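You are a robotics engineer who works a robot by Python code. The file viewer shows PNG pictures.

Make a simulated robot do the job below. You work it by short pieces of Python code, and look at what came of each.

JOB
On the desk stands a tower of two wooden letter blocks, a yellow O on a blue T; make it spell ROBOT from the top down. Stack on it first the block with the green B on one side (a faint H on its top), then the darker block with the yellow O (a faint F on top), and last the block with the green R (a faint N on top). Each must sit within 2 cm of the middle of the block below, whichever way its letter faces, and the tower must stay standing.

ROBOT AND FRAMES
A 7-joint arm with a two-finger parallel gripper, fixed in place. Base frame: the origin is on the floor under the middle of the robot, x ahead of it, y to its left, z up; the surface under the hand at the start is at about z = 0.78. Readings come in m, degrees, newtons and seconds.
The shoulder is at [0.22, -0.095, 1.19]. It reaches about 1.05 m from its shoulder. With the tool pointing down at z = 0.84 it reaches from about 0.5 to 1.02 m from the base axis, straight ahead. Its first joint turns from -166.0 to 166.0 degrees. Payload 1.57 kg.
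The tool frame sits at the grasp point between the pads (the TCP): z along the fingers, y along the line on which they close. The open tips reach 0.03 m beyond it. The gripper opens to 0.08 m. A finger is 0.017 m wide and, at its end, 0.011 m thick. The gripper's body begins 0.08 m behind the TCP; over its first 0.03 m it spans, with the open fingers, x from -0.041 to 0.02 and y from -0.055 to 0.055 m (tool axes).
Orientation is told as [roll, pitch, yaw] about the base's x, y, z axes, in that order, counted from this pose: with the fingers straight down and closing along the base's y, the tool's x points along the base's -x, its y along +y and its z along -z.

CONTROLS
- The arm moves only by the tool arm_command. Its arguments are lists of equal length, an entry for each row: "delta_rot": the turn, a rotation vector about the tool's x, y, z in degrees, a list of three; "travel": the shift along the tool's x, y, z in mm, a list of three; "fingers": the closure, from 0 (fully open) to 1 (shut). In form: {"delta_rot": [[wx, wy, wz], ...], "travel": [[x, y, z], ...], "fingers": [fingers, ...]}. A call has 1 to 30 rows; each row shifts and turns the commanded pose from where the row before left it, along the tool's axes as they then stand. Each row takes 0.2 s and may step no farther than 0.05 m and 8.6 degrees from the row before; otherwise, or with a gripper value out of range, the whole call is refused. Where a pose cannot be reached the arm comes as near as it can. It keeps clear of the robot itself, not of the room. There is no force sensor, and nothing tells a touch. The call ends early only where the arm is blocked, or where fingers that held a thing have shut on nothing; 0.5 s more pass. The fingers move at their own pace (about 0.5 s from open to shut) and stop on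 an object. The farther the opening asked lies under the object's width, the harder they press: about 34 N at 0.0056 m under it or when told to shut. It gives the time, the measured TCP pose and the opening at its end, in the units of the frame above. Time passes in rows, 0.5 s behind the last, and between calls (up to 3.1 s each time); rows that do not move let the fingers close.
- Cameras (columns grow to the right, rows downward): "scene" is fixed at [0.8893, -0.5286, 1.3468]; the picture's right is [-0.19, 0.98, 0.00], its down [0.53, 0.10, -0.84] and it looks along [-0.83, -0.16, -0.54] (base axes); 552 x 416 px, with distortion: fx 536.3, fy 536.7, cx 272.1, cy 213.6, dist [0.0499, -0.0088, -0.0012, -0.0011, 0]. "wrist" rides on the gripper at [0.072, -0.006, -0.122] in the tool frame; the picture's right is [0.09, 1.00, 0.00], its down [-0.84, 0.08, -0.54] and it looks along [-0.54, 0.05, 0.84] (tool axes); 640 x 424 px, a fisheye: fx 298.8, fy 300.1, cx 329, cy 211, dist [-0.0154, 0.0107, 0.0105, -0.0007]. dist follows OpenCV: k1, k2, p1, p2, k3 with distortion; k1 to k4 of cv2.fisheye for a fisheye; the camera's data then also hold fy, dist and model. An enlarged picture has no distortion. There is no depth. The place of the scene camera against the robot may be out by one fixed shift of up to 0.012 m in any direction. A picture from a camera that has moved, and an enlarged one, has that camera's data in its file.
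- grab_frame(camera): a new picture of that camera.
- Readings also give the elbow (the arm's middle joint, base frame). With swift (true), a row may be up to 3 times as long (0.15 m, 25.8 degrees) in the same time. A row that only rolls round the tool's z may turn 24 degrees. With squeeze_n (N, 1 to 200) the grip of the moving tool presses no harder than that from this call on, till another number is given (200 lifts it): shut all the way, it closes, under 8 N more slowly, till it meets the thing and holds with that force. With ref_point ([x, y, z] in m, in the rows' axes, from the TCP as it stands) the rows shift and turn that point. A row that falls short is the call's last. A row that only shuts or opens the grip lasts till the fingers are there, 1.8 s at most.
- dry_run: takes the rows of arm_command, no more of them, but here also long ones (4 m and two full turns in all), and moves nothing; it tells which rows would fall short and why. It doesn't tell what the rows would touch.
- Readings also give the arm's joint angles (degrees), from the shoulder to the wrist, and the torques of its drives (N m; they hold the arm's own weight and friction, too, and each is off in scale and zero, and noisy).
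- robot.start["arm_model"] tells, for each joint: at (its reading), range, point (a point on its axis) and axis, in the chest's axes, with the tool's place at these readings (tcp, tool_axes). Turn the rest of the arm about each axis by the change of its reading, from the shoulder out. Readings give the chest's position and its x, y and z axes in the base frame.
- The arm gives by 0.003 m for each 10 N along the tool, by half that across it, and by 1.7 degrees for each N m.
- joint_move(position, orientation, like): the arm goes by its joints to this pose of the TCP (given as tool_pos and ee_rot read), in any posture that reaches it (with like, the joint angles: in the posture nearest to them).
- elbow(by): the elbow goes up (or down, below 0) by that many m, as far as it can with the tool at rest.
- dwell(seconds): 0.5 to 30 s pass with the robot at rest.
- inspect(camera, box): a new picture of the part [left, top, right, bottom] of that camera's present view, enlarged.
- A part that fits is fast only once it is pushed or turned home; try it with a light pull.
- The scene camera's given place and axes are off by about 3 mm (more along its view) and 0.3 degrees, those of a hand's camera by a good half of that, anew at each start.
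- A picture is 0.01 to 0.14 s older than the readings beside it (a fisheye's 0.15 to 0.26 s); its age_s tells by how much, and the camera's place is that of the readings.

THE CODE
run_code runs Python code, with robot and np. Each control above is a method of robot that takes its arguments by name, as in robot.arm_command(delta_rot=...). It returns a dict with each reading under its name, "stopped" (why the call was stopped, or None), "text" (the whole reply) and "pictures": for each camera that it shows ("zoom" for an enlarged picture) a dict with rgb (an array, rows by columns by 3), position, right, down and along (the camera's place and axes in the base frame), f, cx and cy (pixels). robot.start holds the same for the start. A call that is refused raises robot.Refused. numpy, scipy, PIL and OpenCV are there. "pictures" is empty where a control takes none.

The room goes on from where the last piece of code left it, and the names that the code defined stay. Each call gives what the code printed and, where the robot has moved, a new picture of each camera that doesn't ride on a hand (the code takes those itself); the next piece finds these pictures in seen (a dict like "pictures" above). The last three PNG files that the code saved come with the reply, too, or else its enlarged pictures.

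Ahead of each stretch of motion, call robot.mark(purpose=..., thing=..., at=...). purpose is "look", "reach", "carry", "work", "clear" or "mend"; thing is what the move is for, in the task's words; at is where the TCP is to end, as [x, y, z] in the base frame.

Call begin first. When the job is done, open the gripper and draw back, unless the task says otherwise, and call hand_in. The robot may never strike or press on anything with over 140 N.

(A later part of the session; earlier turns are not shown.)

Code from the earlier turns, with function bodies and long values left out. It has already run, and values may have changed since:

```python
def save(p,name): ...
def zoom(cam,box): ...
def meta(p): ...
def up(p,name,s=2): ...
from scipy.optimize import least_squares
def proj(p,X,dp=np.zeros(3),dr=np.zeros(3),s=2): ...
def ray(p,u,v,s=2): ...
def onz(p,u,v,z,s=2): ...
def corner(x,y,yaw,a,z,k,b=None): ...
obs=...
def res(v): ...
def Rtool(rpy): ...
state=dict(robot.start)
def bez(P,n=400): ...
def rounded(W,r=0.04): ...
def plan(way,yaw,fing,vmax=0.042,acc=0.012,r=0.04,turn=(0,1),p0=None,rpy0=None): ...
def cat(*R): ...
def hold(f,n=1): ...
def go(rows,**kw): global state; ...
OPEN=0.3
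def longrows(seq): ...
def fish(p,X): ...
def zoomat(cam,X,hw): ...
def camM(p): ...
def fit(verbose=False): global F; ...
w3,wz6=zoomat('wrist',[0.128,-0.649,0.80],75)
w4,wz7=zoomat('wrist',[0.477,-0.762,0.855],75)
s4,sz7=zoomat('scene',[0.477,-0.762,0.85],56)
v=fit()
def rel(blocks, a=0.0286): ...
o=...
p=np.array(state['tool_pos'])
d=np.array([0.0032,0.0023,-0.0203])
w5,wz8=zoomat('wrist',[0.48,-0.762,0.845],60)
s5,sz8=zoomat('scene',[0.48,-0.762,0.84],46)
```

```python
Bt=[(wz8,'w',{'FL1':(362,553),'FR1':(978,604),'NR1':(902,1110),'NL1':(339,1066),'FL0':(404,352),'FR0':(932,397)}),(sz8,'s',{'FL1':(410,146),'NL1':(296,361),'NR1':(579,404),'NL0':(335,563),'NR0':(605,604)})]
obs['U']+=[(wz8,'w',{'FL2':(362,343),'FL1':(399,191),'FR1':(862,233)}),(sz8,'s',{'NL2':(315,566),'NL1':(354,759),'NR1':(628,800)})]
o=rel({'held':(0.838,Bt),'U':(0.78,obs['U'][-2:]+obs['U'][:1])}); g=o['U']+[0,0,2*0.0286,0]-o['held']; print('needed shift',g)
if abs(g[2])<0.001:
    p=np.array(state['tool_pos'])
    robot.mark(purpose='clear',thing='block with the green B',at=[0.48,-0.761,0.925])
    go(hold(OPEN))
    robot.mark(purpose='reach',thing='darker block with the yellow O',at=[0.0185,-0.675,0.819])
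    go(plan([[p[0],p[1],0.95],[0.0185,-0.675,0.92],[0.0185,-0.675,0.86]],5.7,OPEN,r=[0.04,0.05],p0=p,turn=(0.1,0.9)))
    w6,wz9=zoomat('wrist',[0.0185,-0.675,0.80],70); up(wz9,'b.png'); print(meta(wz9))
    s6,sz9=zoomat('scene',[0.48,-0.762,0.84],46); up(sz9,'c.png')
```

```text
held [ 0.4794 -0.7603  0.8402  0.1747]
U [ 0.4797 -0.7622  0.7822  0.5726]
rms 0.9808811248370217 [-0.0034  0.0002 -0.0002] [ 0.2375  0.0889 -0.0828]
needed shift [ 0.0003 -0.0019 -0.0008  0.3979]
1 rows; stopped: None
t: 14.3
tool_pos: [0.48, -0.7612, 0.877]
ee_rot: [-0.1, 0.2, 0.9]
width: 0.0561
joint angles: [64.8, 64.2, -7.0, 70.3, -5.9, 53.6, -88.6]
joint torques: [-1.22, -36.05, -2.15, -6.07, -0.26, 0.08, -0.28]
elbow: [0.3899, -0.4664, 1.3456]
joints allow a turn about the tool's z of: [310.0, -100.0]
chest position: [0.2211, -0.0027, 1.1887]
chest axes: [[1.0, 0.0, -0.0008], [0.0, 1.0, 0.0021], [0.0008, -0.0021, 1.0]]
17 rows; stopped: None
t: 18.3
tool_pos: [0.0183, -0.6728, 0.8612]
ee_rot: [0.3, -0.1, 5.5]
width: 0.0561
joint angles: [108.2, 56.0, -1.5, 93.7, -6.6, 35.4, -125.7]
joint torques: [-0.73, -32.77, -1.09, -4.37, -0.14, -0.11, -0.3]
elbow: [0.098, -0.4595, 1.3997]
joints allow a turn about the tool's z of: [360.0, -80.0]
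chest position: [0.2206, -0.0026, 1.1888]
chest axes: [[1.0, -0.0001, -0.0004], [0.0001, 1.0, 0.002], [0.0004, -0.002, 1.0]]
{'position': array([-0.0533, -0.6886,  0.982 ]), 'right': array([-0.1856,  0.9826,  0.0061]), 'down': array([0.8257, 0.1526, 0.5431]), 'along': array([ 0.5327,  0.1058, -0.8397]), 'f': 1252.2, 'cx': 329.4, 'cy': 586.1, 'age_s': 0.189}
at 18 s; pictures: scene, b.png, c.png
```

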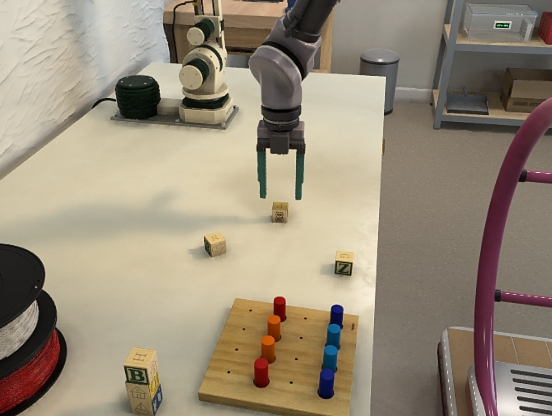

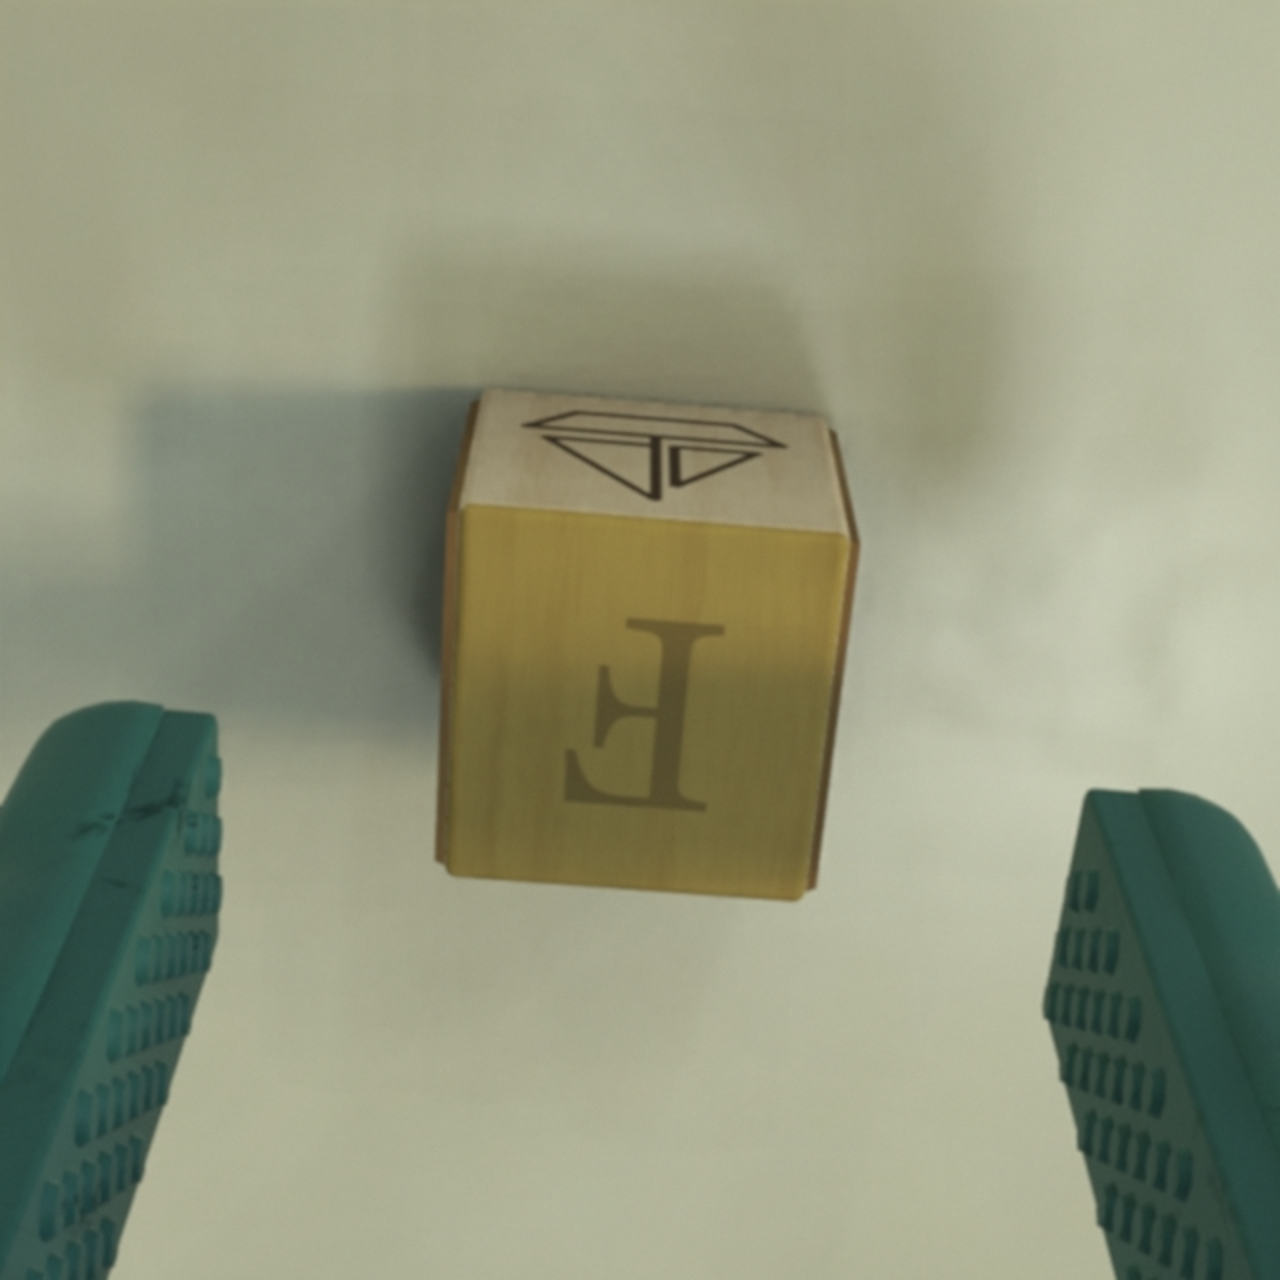

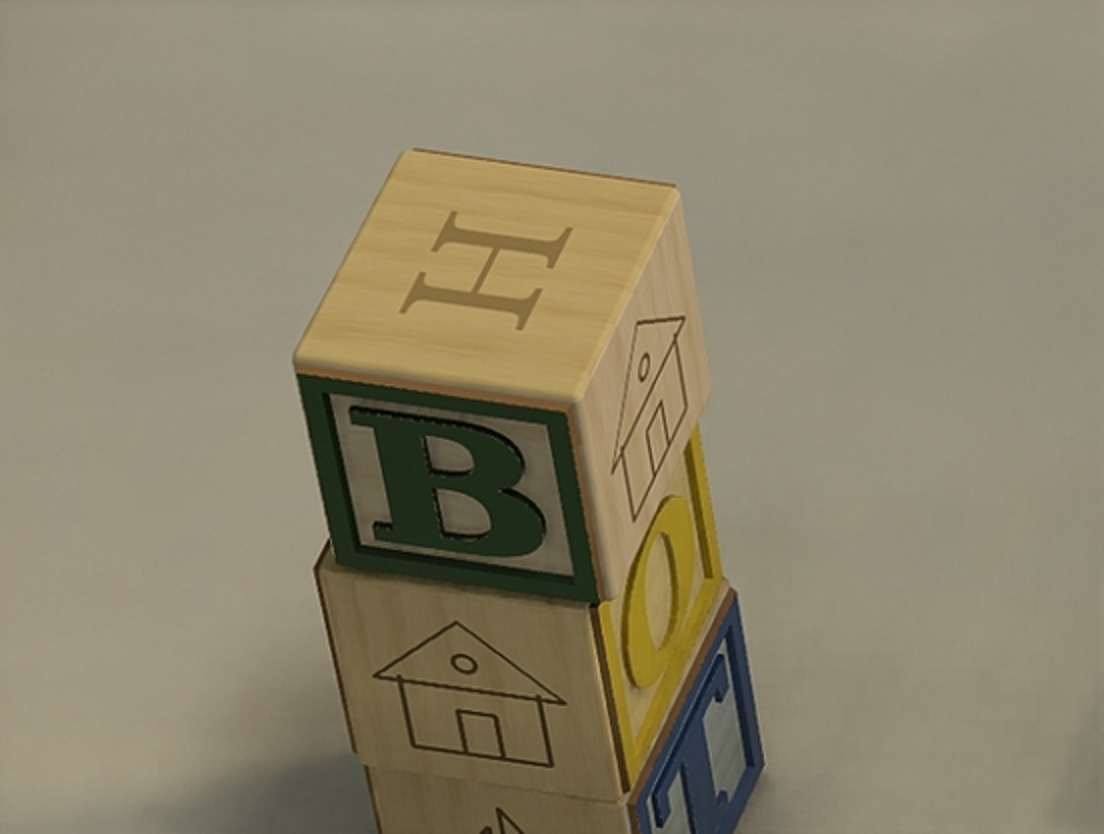

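```python
obs['O'].append((wz9,'w',{'FL1':(449,503),'FR1':(861,534),'NR1':(815,901),'NL1':(433,875),'FL0':(474,387),'FR0':(835,418)}))
o=rel({'O':(0.78,[obs['O'][-1],obs['O'][0]])})
assert np.linalg.norm(o['O'][:2]-[0.0185,-0.6745])<0.004
gx,gy=(o['O'][:2]+[0.0185,-0.6745])/2
robot.mark(purpose='reach',thing='darker block with the yellow O',at=[gx,gy,0.819])
go(cat(plan([[gx,gy,0.845],[gx,gy,0.819]],5.7,OPEN,vmax=0.016,acc=0.008,r=0.01,rpy0=[0.2,0,5.6]),hold(OPEN),hold(1)))
stO=dict(state)
w7,wz10=zoomat('wrist',[0.0185,-0.675,0.80],70); up(wz10,'a.png'); print(meta(wz10))
assert 0.025<state['width']<0.032
robot.mark(purpose='carry',thing='darker block with the yellow O',at=[0.4795,-0.7618,0.906])
p=np.array(state['tool_pos'])
go(plan([[p[0],p[1],0.92],[0.4795,-0.761,0.955],[0.4795,-0.761,0.925]],0.5,1,r=[0.065,0.03],turn=(0.1,0.9)))
w8,wz11=zoomat('wrist',[0.48,-0.762,0.875],68); up(wz11,'b.png'); print(meta(wz11))
s8,sz11=zoomat('scene',[0.48,-0.762,0.875],54); up(sz11,'c.png')
```

```text
O [ 0.0173 -0.6742  0.7827  5.7447]
rms 0.741765889138491 [-0.0036 -0.0001  0.0024] [-0.0088 -0.0648 -0.0199]
7 rows; stopped: None
t: 21.7
tool_pos: [0.0193, -0.6754, 0.8186]
ee_rot: [0.0, -0.1, 5.4]
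width: 0.0288
joint angles: [108.5, 60.5, -1.0, 91.9, -5.9, 31.8, -124.6]
joint torques: [-0.65, -32.4, -1.08, -3.99, -0.23, -0.03, -0.32]
elbow: [0.0934, -0.4717, 1.3675]
joints allow a turn about the tool's z of: [360.0, -80.0]
chest position: [0.2206, -0.0027, 1.1888]
chest axes: [[1.0, 0.0, -0.0004], [0.0, 1.0, 0.002], [0.0004, -0.002, 1.0]]
{'position': array([-0.0514, -0.689 ,  0.9398]), 'right': array([-0.1864,  0.9824,  0.0007]), 'down': array([0.8251, 0.1562, 0.5431]), 'along': array([ 0.5334,  0.1017, -0.8397]), 'f': 1284.7, 'cx': 315.0, 'cy': 463.9, 'age_s': 0.19}
17 rows; stopped: None
t: 26.1
tool_pos: [0.4786, -0.7622, 0.9246]
ee_rot: [-0.2, -0.3, 0.8]
width: 0.0288
joint angles: [65.0, 59.7, -6.8, 72.0, -6.9, 56.6, -89.7]
joint torques: [-1.02, -35.95, -1.57, -6.69, -0.07, -0.04, -0.43]
elbow: [0.384, -0.4538, 1.3747]
joints allow a turn about the tool's z of: [320.0, -100.0]
chest position: [0.2211, -0.0028, 1.1887]
chest axes: [[1.0, 0.0, -0.0008], [0.0, 1.0, 0.0021], [0.0008, -0.0021, 1.0]]
{'position': array([ 0.4061, -0.7698,  1.0442]), 'right': array([-0.1062,  0.9943, -0.0039]), 'down': array([0.8327, 0.091 , 0.5462]), 'along': array([ 0.5434,  0.0548, -0.8376]), 'f': 1304.7, 'cx': 319.8, 'cy': 556.5, 'age_s': 0.193}
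at 26 s; pictures: scene, a.png, b.png, c.png
```

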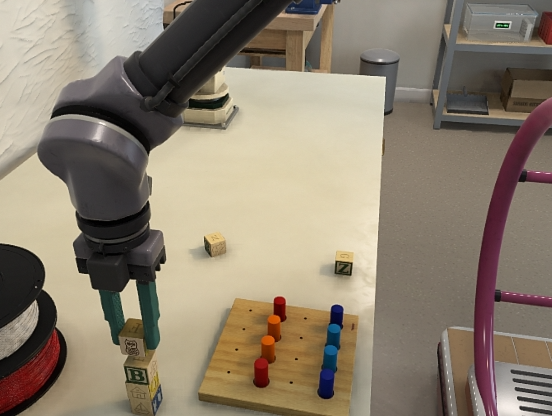

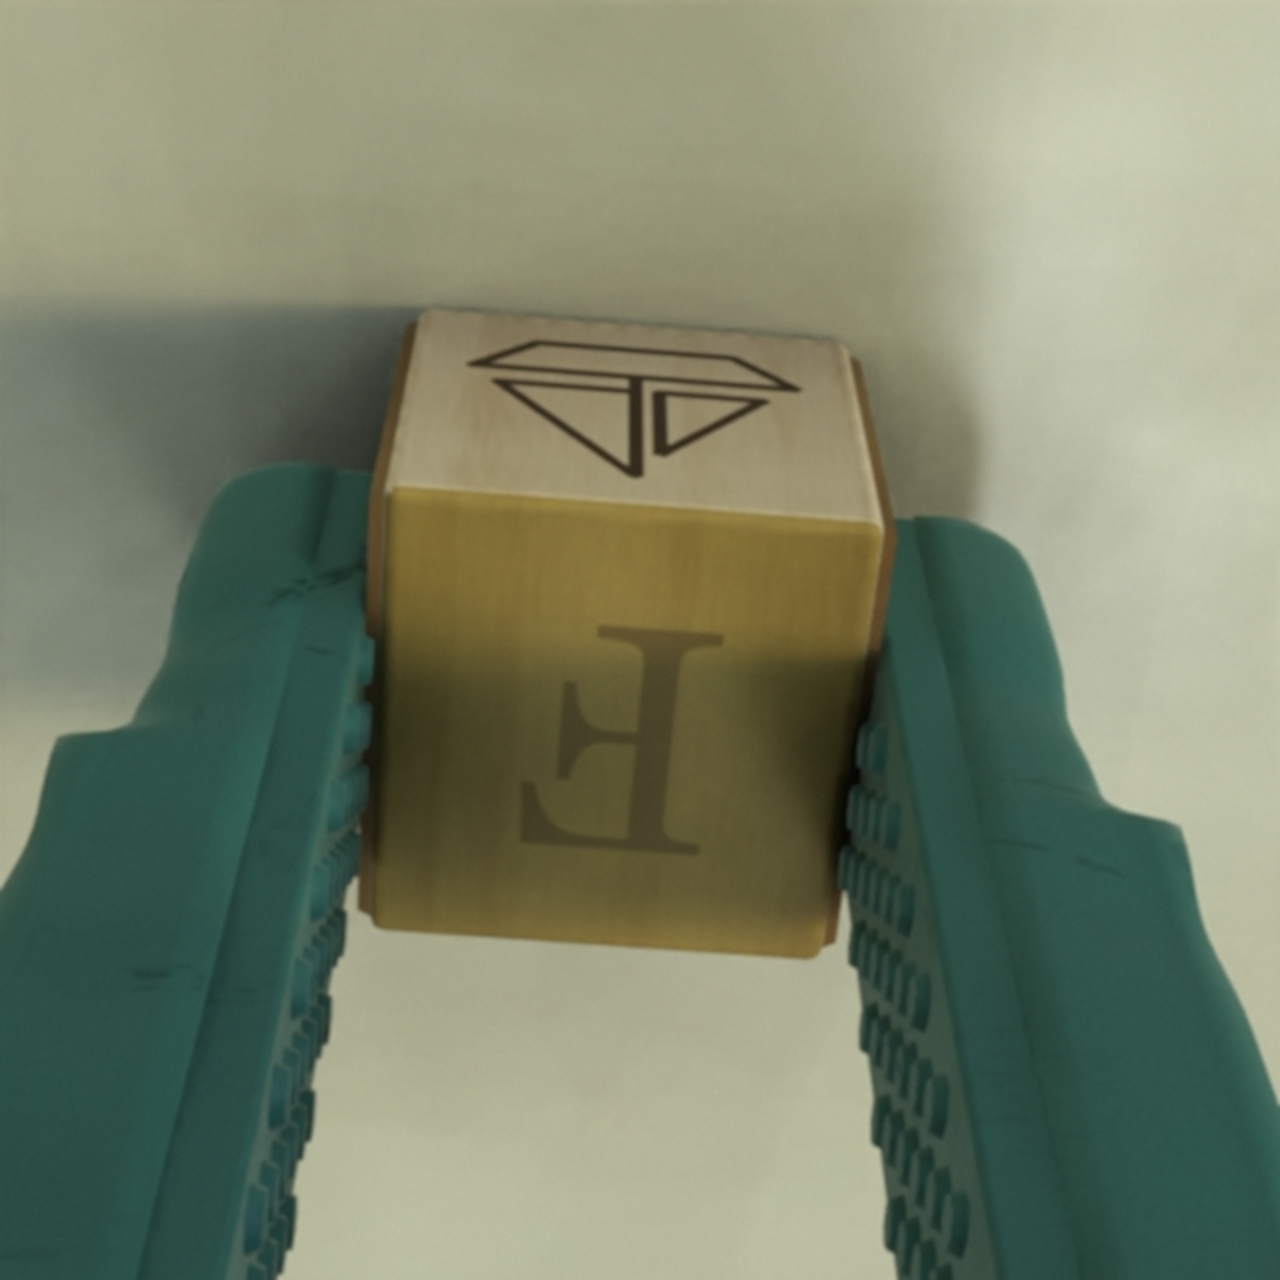

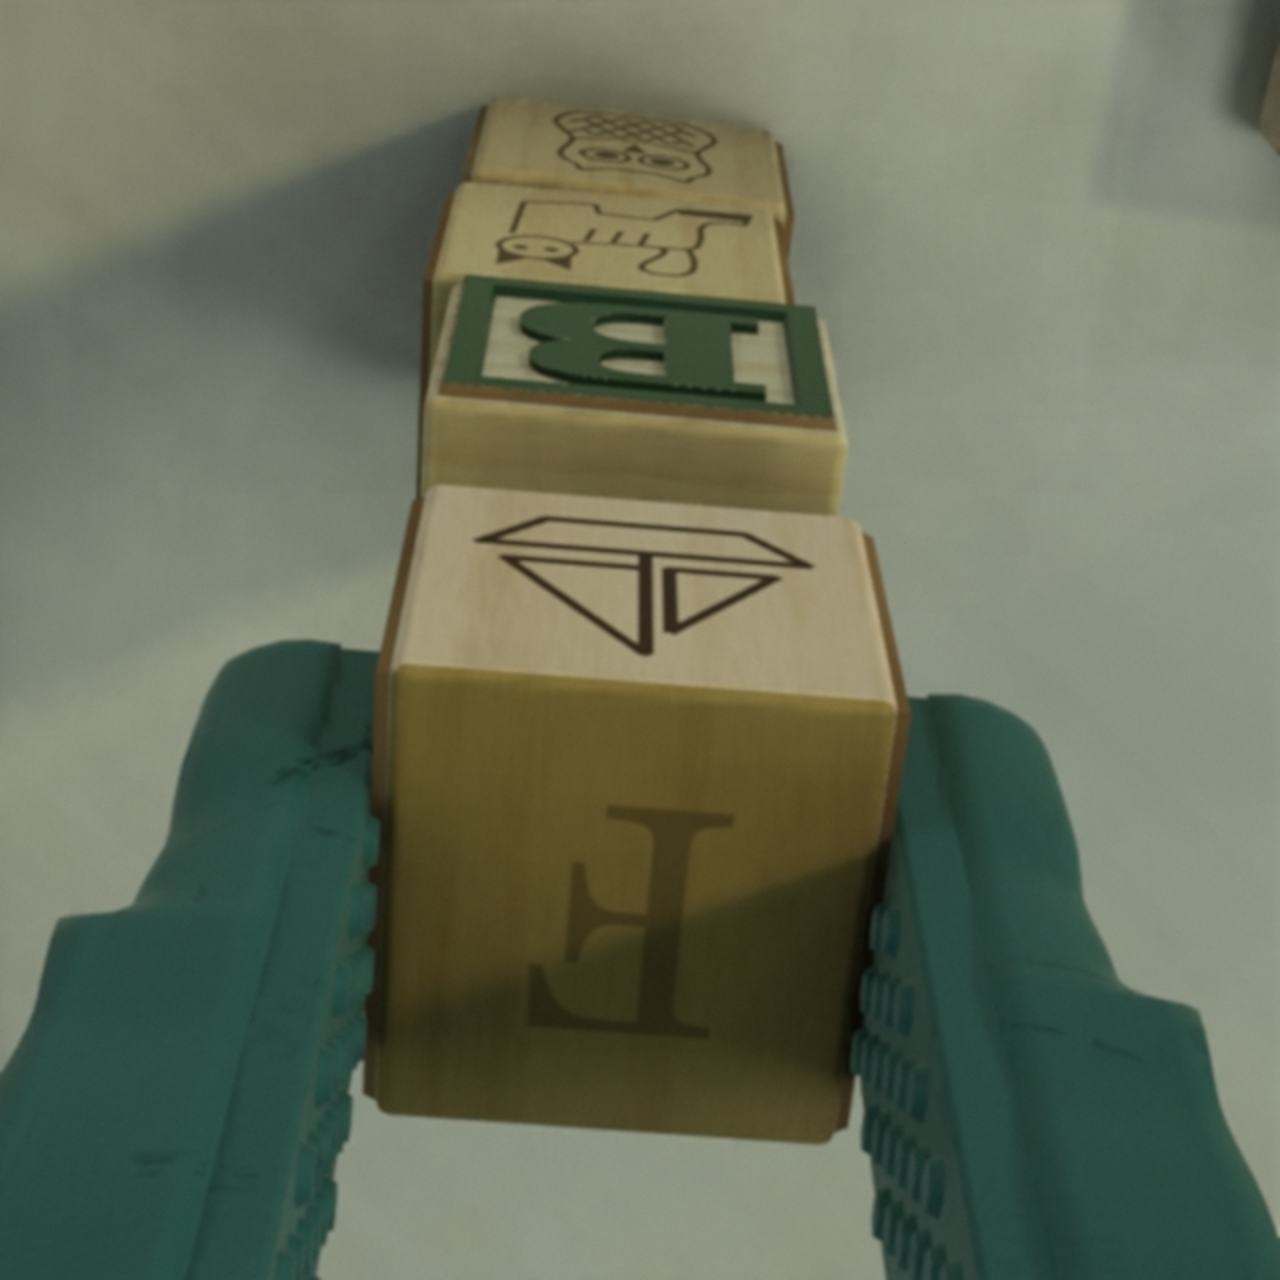

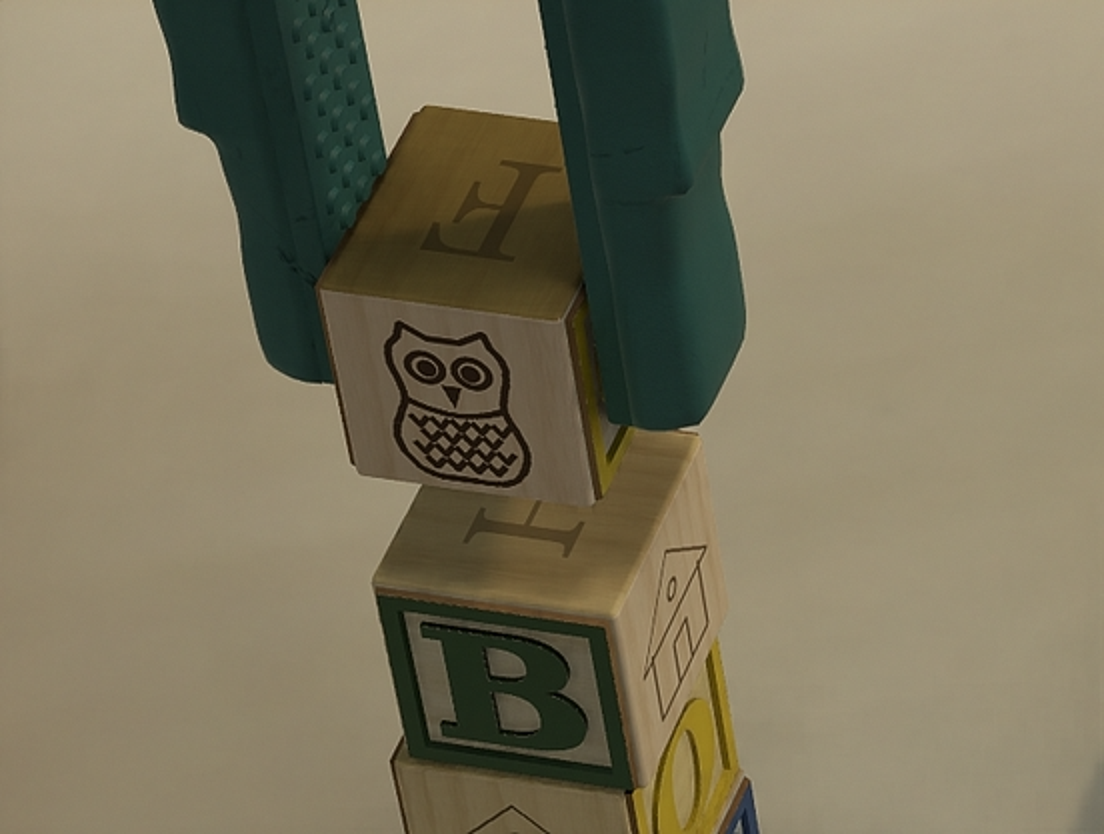

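```python
Bs=[(sz9,'s',{'FL1':(405,147),'FR1':(682,184),'NR1':(576,405),'NL1':(291,363),'NL0':(331,565),'NR0':(603,606),'FR0':(712,392)})]
o=rel({'held':(0.887,[(wz11,'w',{'FL1':(378,663),'FR1':(912,704),'NR1':(846,1145),'NL1':(361,1111),'FL0':(415,483),'FR0':(873,520)}),(sz11,'s',{'FL1':(418,104),'NL1':(315,289),'NR1':(569,323),'NL0':(350,473),'NR0':(599,507)})]),
 'B':(0.838,Bs+[(wz11,'w',{'FL1':(428,390),'FR1':(847,427),'FL0':(453,277),'FR0':(824,311)}),(sz11,'s',{'NL1':(371,584),'NR1':(614,619),'FR1':(701,433),'NL0':(405,758),'NR0':(637,792)})])})
g=o['B']+[0,0,0.0286,0]-o['held']; print('needed shift',g)
```

```text
held [ 0.4779 -0.7617  0.8867  1.0773]
B [ 0.4782 -0.7624  0.84    0.4705]
rms 0.7571805030515965 [-0.0038 -0.0009  0.0008] [ 0.1265  0.0329 -0.0544]
needed shift [ 0.0003 -0.0006 -0.018  -0.6068]
at 26 s; pictures: none, as the robot has not moved
```

```python
p=np.array(state['tool_pos']); d=np.array([0.0006,-0.0013,-0.0186])
robot.mark(purpose='carry',thing='darker block with the yellow O',at=(p+d).round(4).tolist())
go(plan([p+[d[0],d[1],-0.010],p+d],0.5,1,r=0.005,vmax=0.006,acc=0.003,rpy0=[0,-0.1,0.8]))
w9,wz12=zoomat('wrist',[0.48,-0.762,0.87],60); up(wz12,'b.png'); print(meta(wz12))
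s9,sz12=zoomat('scene',[0.48,-0.762,0.865],46); up(sz12,'c.png')
```

```text
5 rows; stopped: None
t: 27.4
tool_pos: [0.4804, -0.7625, 0.9058]
ee_rot: [-0.2, 0.0, 0.5]
width: 0.0288
joint angles: [64.9, 61.3, -6.9, 71.3, -6.6, 55.4, -88.9]
joint torques: [0.19, -33.89, -1.9, -5.01, -0.24, 0.01, -0.32]
elbow: [0.3869, -0.4602, 1.3592]
joints allow a turn about the tool's z of: [310.0, -100.0]
chest position: [0.221, -0.0026, 1.1888]
chest axes: [[1.0, 0.0, -0.0008], [0.0, 1.0, 0.0019], [0.0008, -0.0019, 1.0]]
{'position': array([ 0.4083, -0.7671,  1.0274]), 'right': array([-0.0993,  0.995 , -0.0032]), 'down': array([0.8361, 0.0852, 0.5419]), 'along': array([ 0.5395,  0.0511, -0.8405]), 'f': 1503.1, 'cx': 336.3, 'cy': 555.6, 'age_s': 0.193}
at 27 s; pictures: scene, b.png, c.png
```

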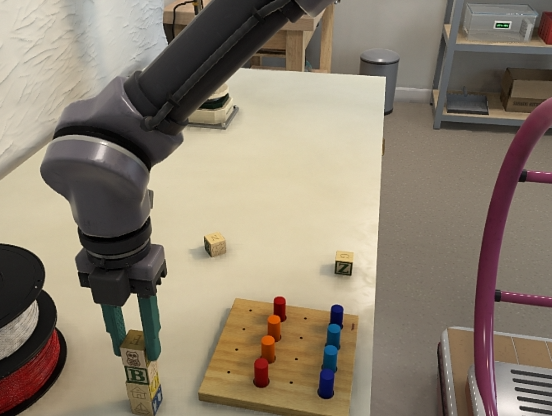

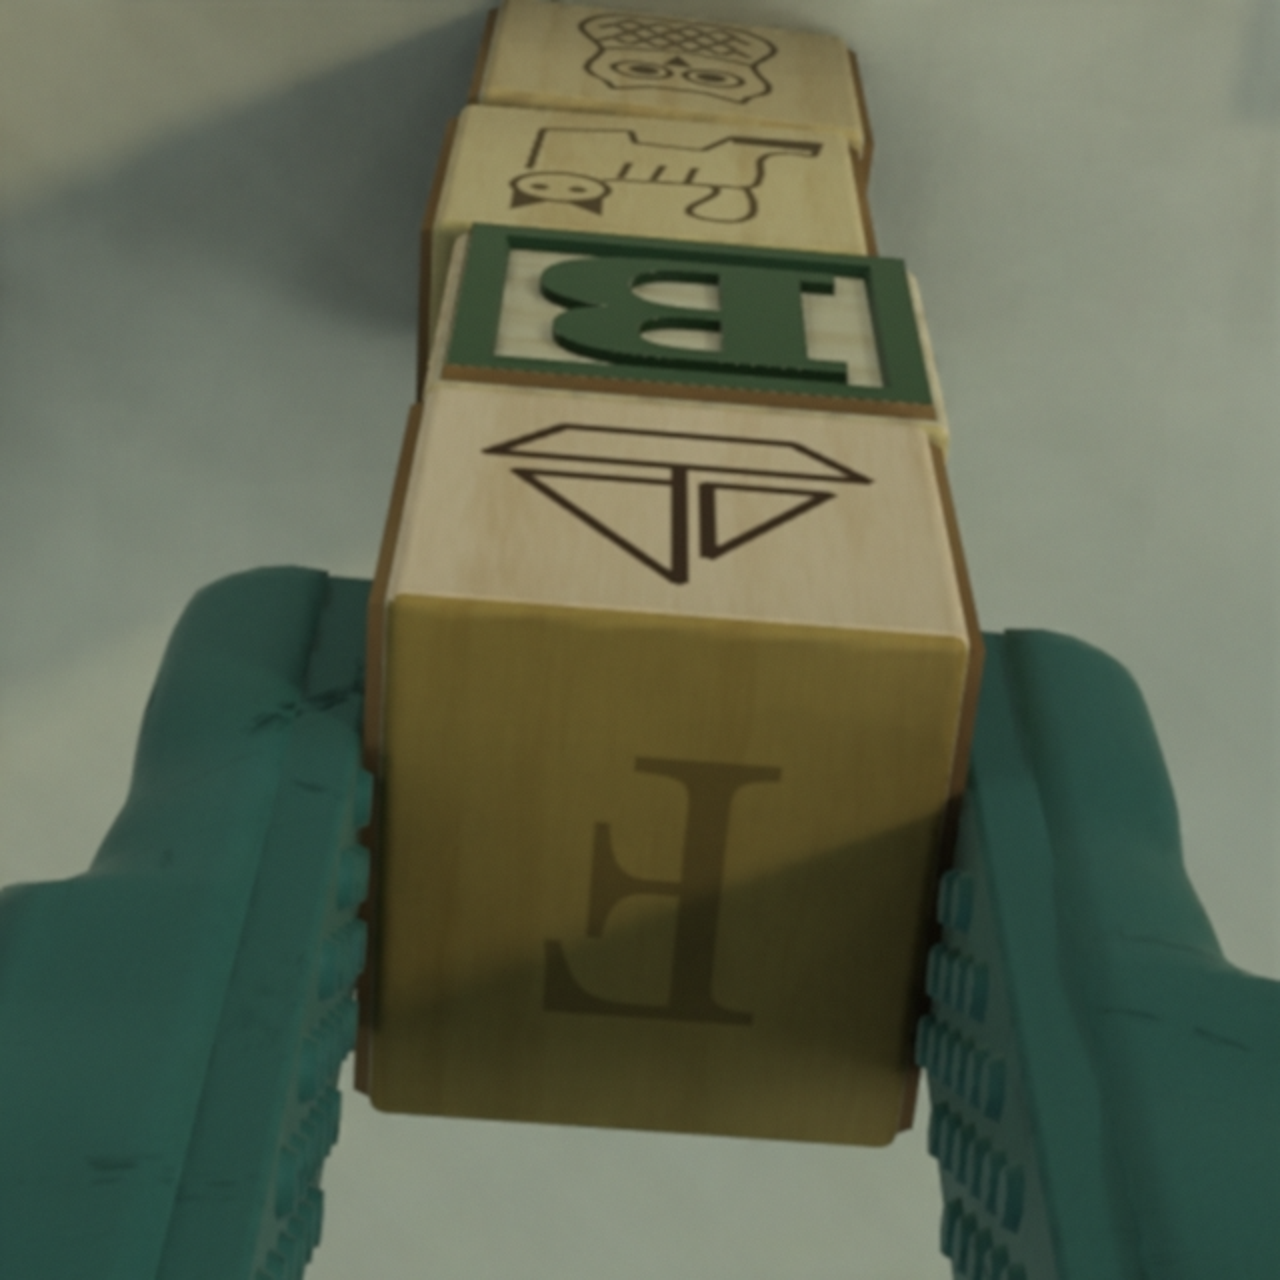

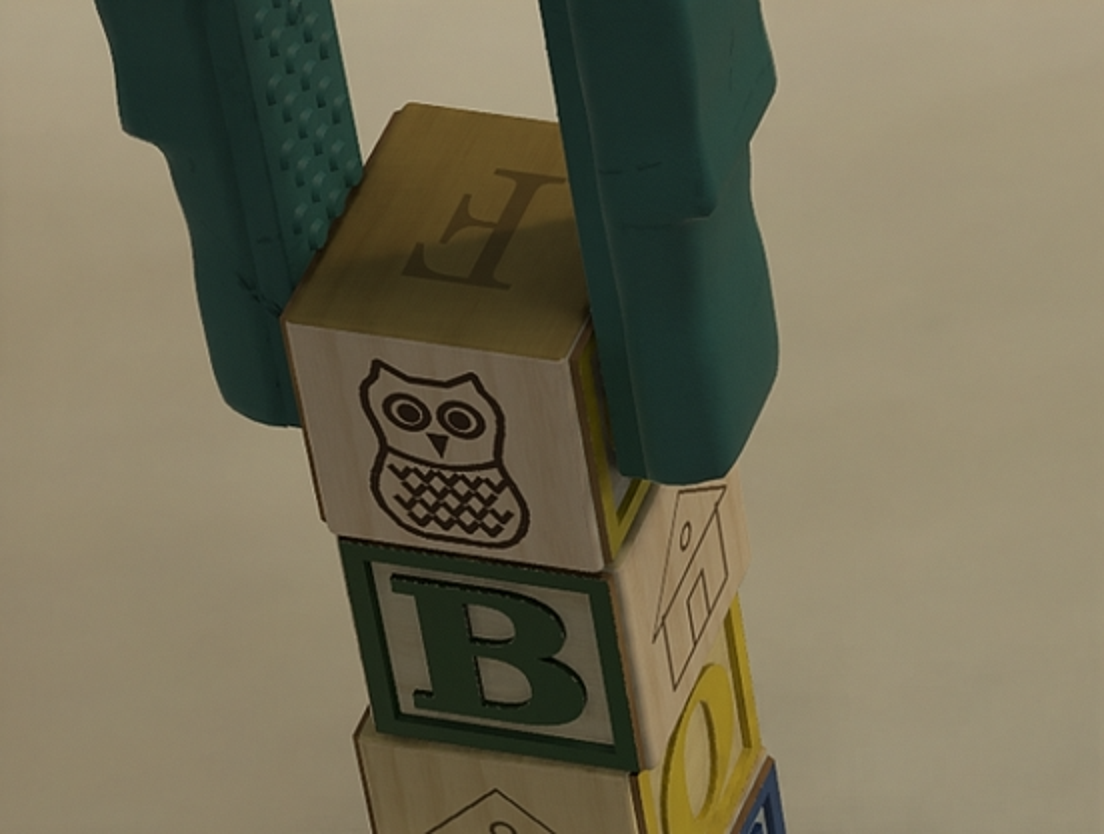

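```python
p=np.array(state['tool_pos'])
robot.mark(purpose='clear',thing='darker block with the yellow O',at=[0.48,-0.762,0.95])
go(hold(OPEN))
robot.mark(purpose='reach',thing='block with the green R',at=[0.145,-0.770,0.819])
go(plan([[p[0],p[1],0.98],[0.145,-0.770,0.92],[0.145,-0.770,0.86]],40.2,OPEN,r=[0.04,0.05],p0=p,turn=(0.12,0.9)))
w10,wz13=zoomat('wrist',[0.145,-0.770,0.80],70); up(wz13,'b.png'); print(meta(wz13))
s10,sz13=zoomat('scene',[0.48,-0.762,0.865],46); up(sz13,'c.png')
```

```text
1 rows; stopped: None
t: 28.2
tool_pos: [0.4787, -0.7616, 0.9063]
ee_rot: [-0.1, 0.0, 0.5]
width: 0.056
joint angles: [64.9, 61.5, -6.9, 71.2, -6.6, 55.4, -88.9]
joint torques: [-1.49, -36.42, -1.84, -6.04, -0.31, -0.05, -0.31]
elbow: [0.3843, -0.4601, 1.3631]
joints allow a turn about the tool's z of: [310.0, -100.0]
chest position: [0.2211, -0.0028, 1.1887]
chest axes: [[1.0, 0.0, -0.0008], [0.0, 1.0, 0.0021], [0.0008, -0.0021, 1.0]]
14 rows; stopped: None
t: 31.9
tool_pos: [0.1443, -0.7672, 0.8607]
ee_rot: [0.1, -0.1, 40.0]
width: 0.056
joint angles: [98.7, 61.4, 3.6, 79.8, -16.8, 45.3, -144.8]
joint torques: [-1.37, -34.38, 0.08, -5.63, -0.1, -0.1, -0.31]
elbow: [0.1636, -0.4923, 1.3638]
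joints allow a turn about the tool's z of: [360.0, -50.0]
chest position: [0.2207, -0.0028, 1.1888]
chest axes: [[1.0, 0.0, -0.0005], [0.0, 1.0, 0.0021], [0.0005, -0.0021, 1.0]]
{'position': array([ 0.0935, -0.8191,  0.9811]), 'right': array([-0.7092,  0.705 ,  0.0025]), 'down': array([0.5926, 0.5942, 0.5438]), 'along': array([ 0.3819,  0.3872, -0.8391]), 'f': 1247.8, 'cx': 338.8, 'cy': 599.4, 'age_s': 0.195}
at 32 s; pictures: scene, b.png, c.png
```

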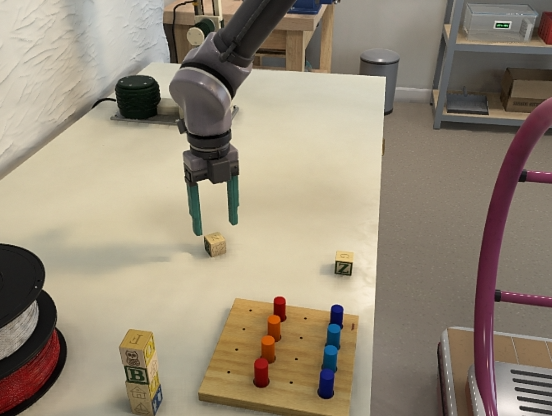

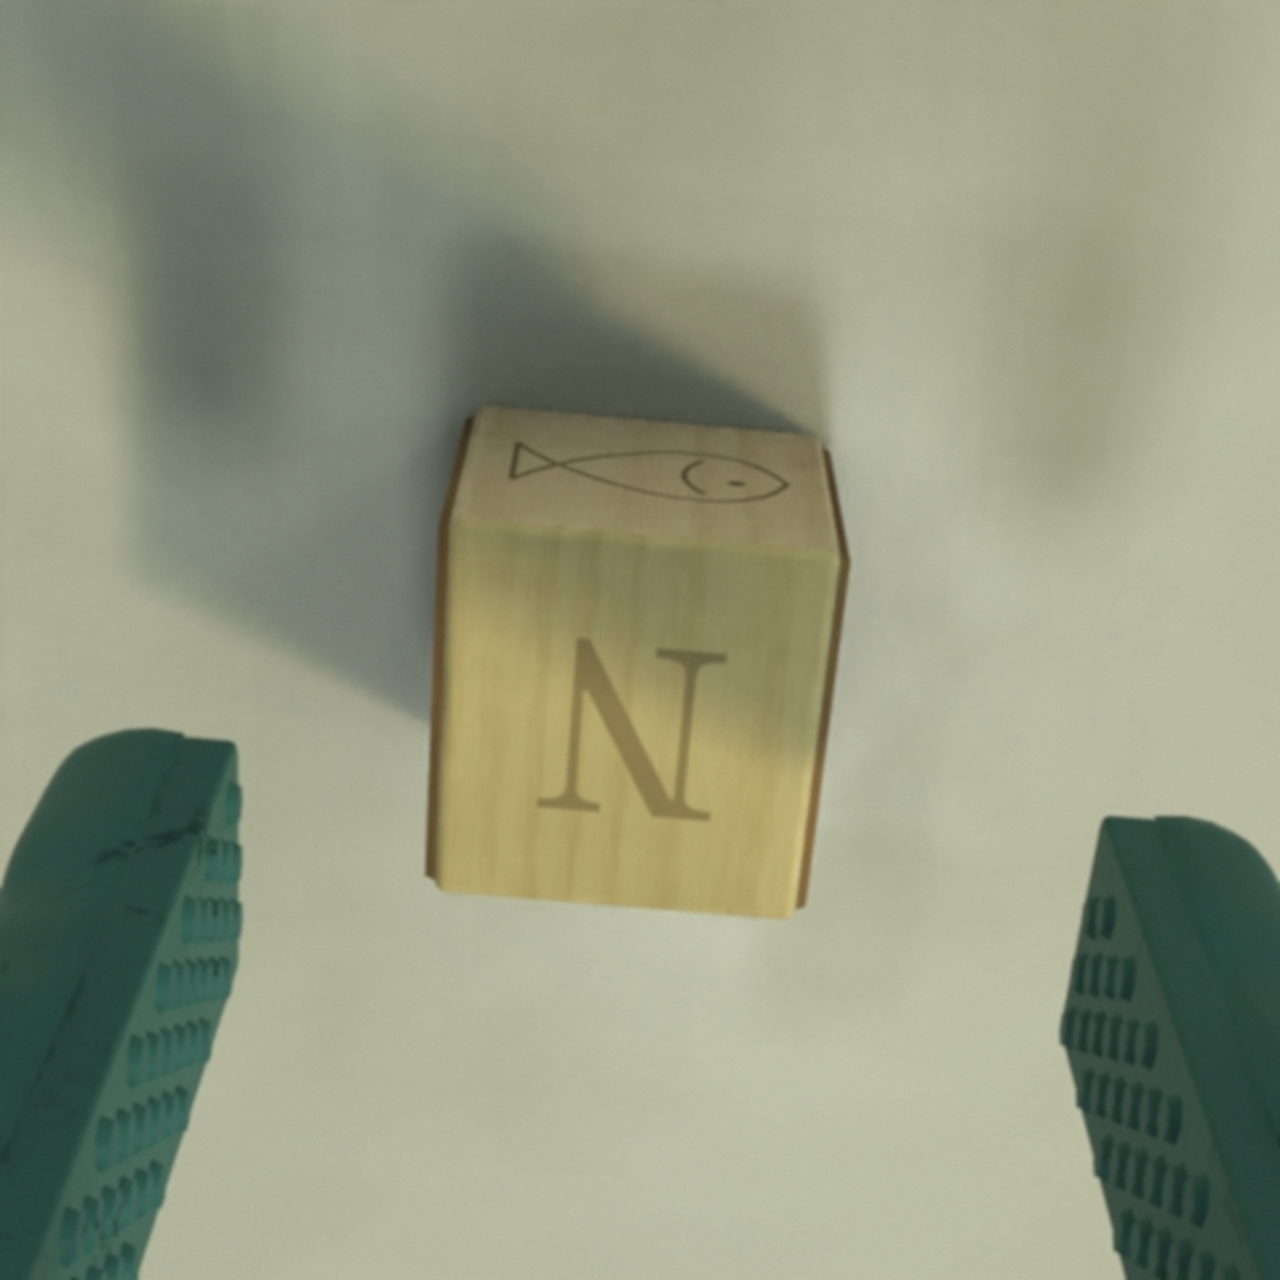

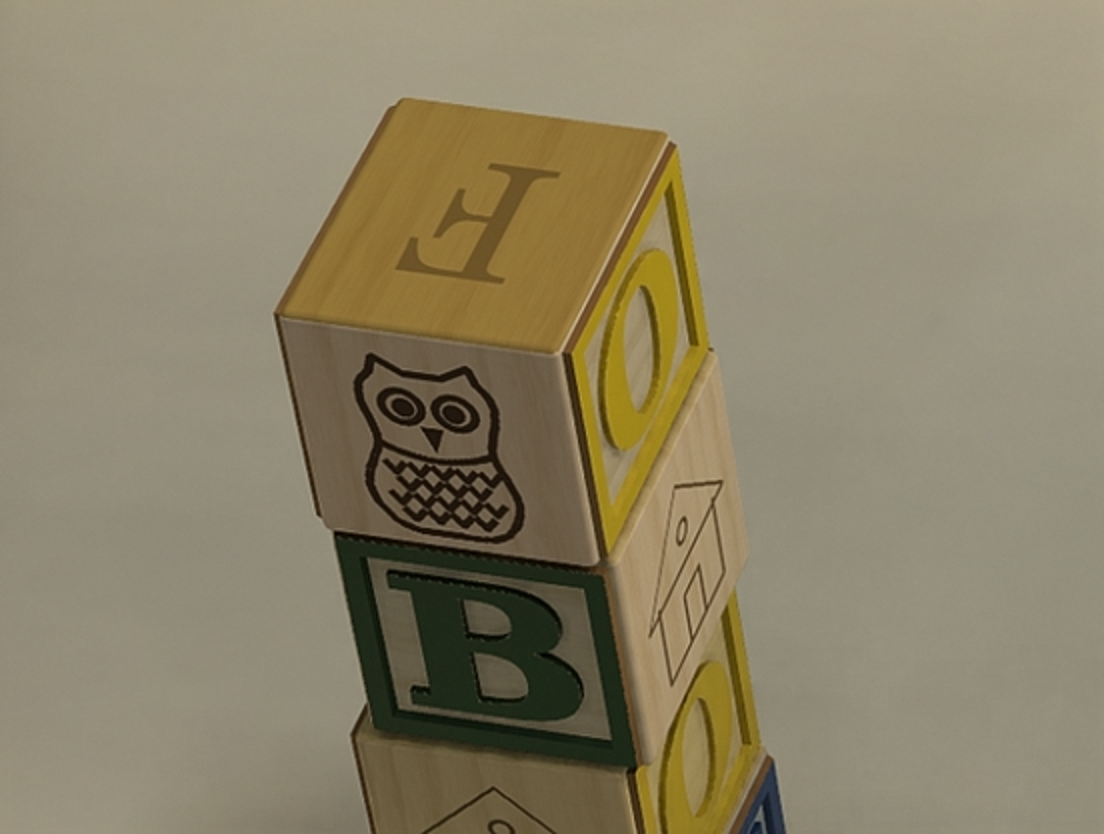

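```python
obs['R'].append((wz13,'w',{'FL1':(441,516),'FR1':(851,551),'NR1':(803,920),'NL1':(424,890),'FL0':(469,404),'FR0':(829,436)}))
o=rel({'R':(0.78,[obs['R'][-1],obs['R'][0]])})
assert np.linalg.norm(o['R'][:2]-[0.145,-0.770])<0.004
gx,gy=(o['R'][:2]+[0.145,-0.7697])/2
robot.mark(purpose='reach',thing='block with the green R',at=[gx,gy,0.819])
go(cat(plan([[gx,gy,0.845],[gx,gy,0.819]],40.0,OPEN,vmax=0.016,acc=0.008,r=0.01),hold(OPEN),hold(1)))
w11,wz14=zoomat('wrist',[gx,gy,0.80],70); up(wz14,'a.png'); print(meta(wz14))
assert 0.025<state['width']<0.032
robot.mark(purpose='carry',thing='block with the green R',at=[0.4795,-0.762,0.935])
p=np.array(state['tool_pos'])
go(plan([[p[0],p[1],0.93],[0.4795,-0.762,0.988],[0.4795,-0.762,0.954]],0.5,1,r=[0.07,0.03],turn=(0.1,0.9)))
w12,wz15=zoomat('wrist',[0.48,-0.762,0.904],68); up(wz15,'b.png'); print(meta(wz15))
s12,sz15=zoomat('scene',[0.48,-0.762,0.904],54); up(sz15,'c.png')
```

```text
R [ 0.1447 -0.7699  0.7818 40.1391]
rms 0.5376928623267605 [-0.0019 -0.0003  0.0023] [-0.041  -0.0265  0.0572]
7 rows; stopped: None
t: 34.9
tool_pos: [0.1459, -0.7692, 0.8198]
ee_rot: [0.0, 0.1, 39.9]
width: 0.0284
joint angles: [98.4, 65.8, 3.6, 77.5, -16.6, 42.6, -143.5]
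joint torques: [-0.25, -35.07, 0.1, -4.75, -0.13, -0.11, -0.4]
elbow: [0.1599, -0.5048, 1.331]
joints allow a turn about the tool's z of: [360.0, -50.0]
chest position: [0.2207, -0.0028, 1.1888]
chest axes: [[1.0, 0.0, -0.0005], [0.0, 1.0, 0.0021], [0.0005, -0.0021, 1.0]]
{'position': array([ 0.0943, -0.8206,  0.942 ]), 'right': array([-0.709 ,  0.7052, -0.0003]), 'down': array([0.5936, 0.5969, 0.5397]), 'along': array([ 0.3807,  0.3825, -0.8418]), 'f': 1285.9, 'cx': 319.8, 'cy': 464.0, 'age_s': 0.197}
14 rows; stopped: None
t: 38.3
tool_pos: [0.4787, -0.7608, 0.9535]
ee_rot: [-0.1, 0.2, 0.8]
width: 0.0284
joint angles: [64.6, 57.4, -7.4, 71.8, -8.3, 59.7, -90.1]
joint torques: [-0.91, -35.61, -1.47, -7.21, -0.25, -0.06, -0.36]
elbow: [0.3831, -0.4496, 1.3912]
joints allow a turn about the tool's z of: [340.0, -100.0]
chest position: [0.2211, -0.0027, 1.1887]
chest axes: [[1.0, 0.0001, -0.0008], [-0.0001, 1.0, 0.002], [0.0008, -0.002, 1.0]]
{'position': array([ 0.4078, -0.7701,  1.0746]), 'right': array([-0.1037,  0.9946, -0.0015]), 'down': array([0.8381, 0.0882, 0.5384]), 'along': array([ 0.5356,  0.0546, -0.8427]), 'f': 1303.5, 'cx': 314.9, 'cy': 556.2, 'age_s': 0.182}
at 38 s; pictures: scene, a.png, b.png, c.png
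```

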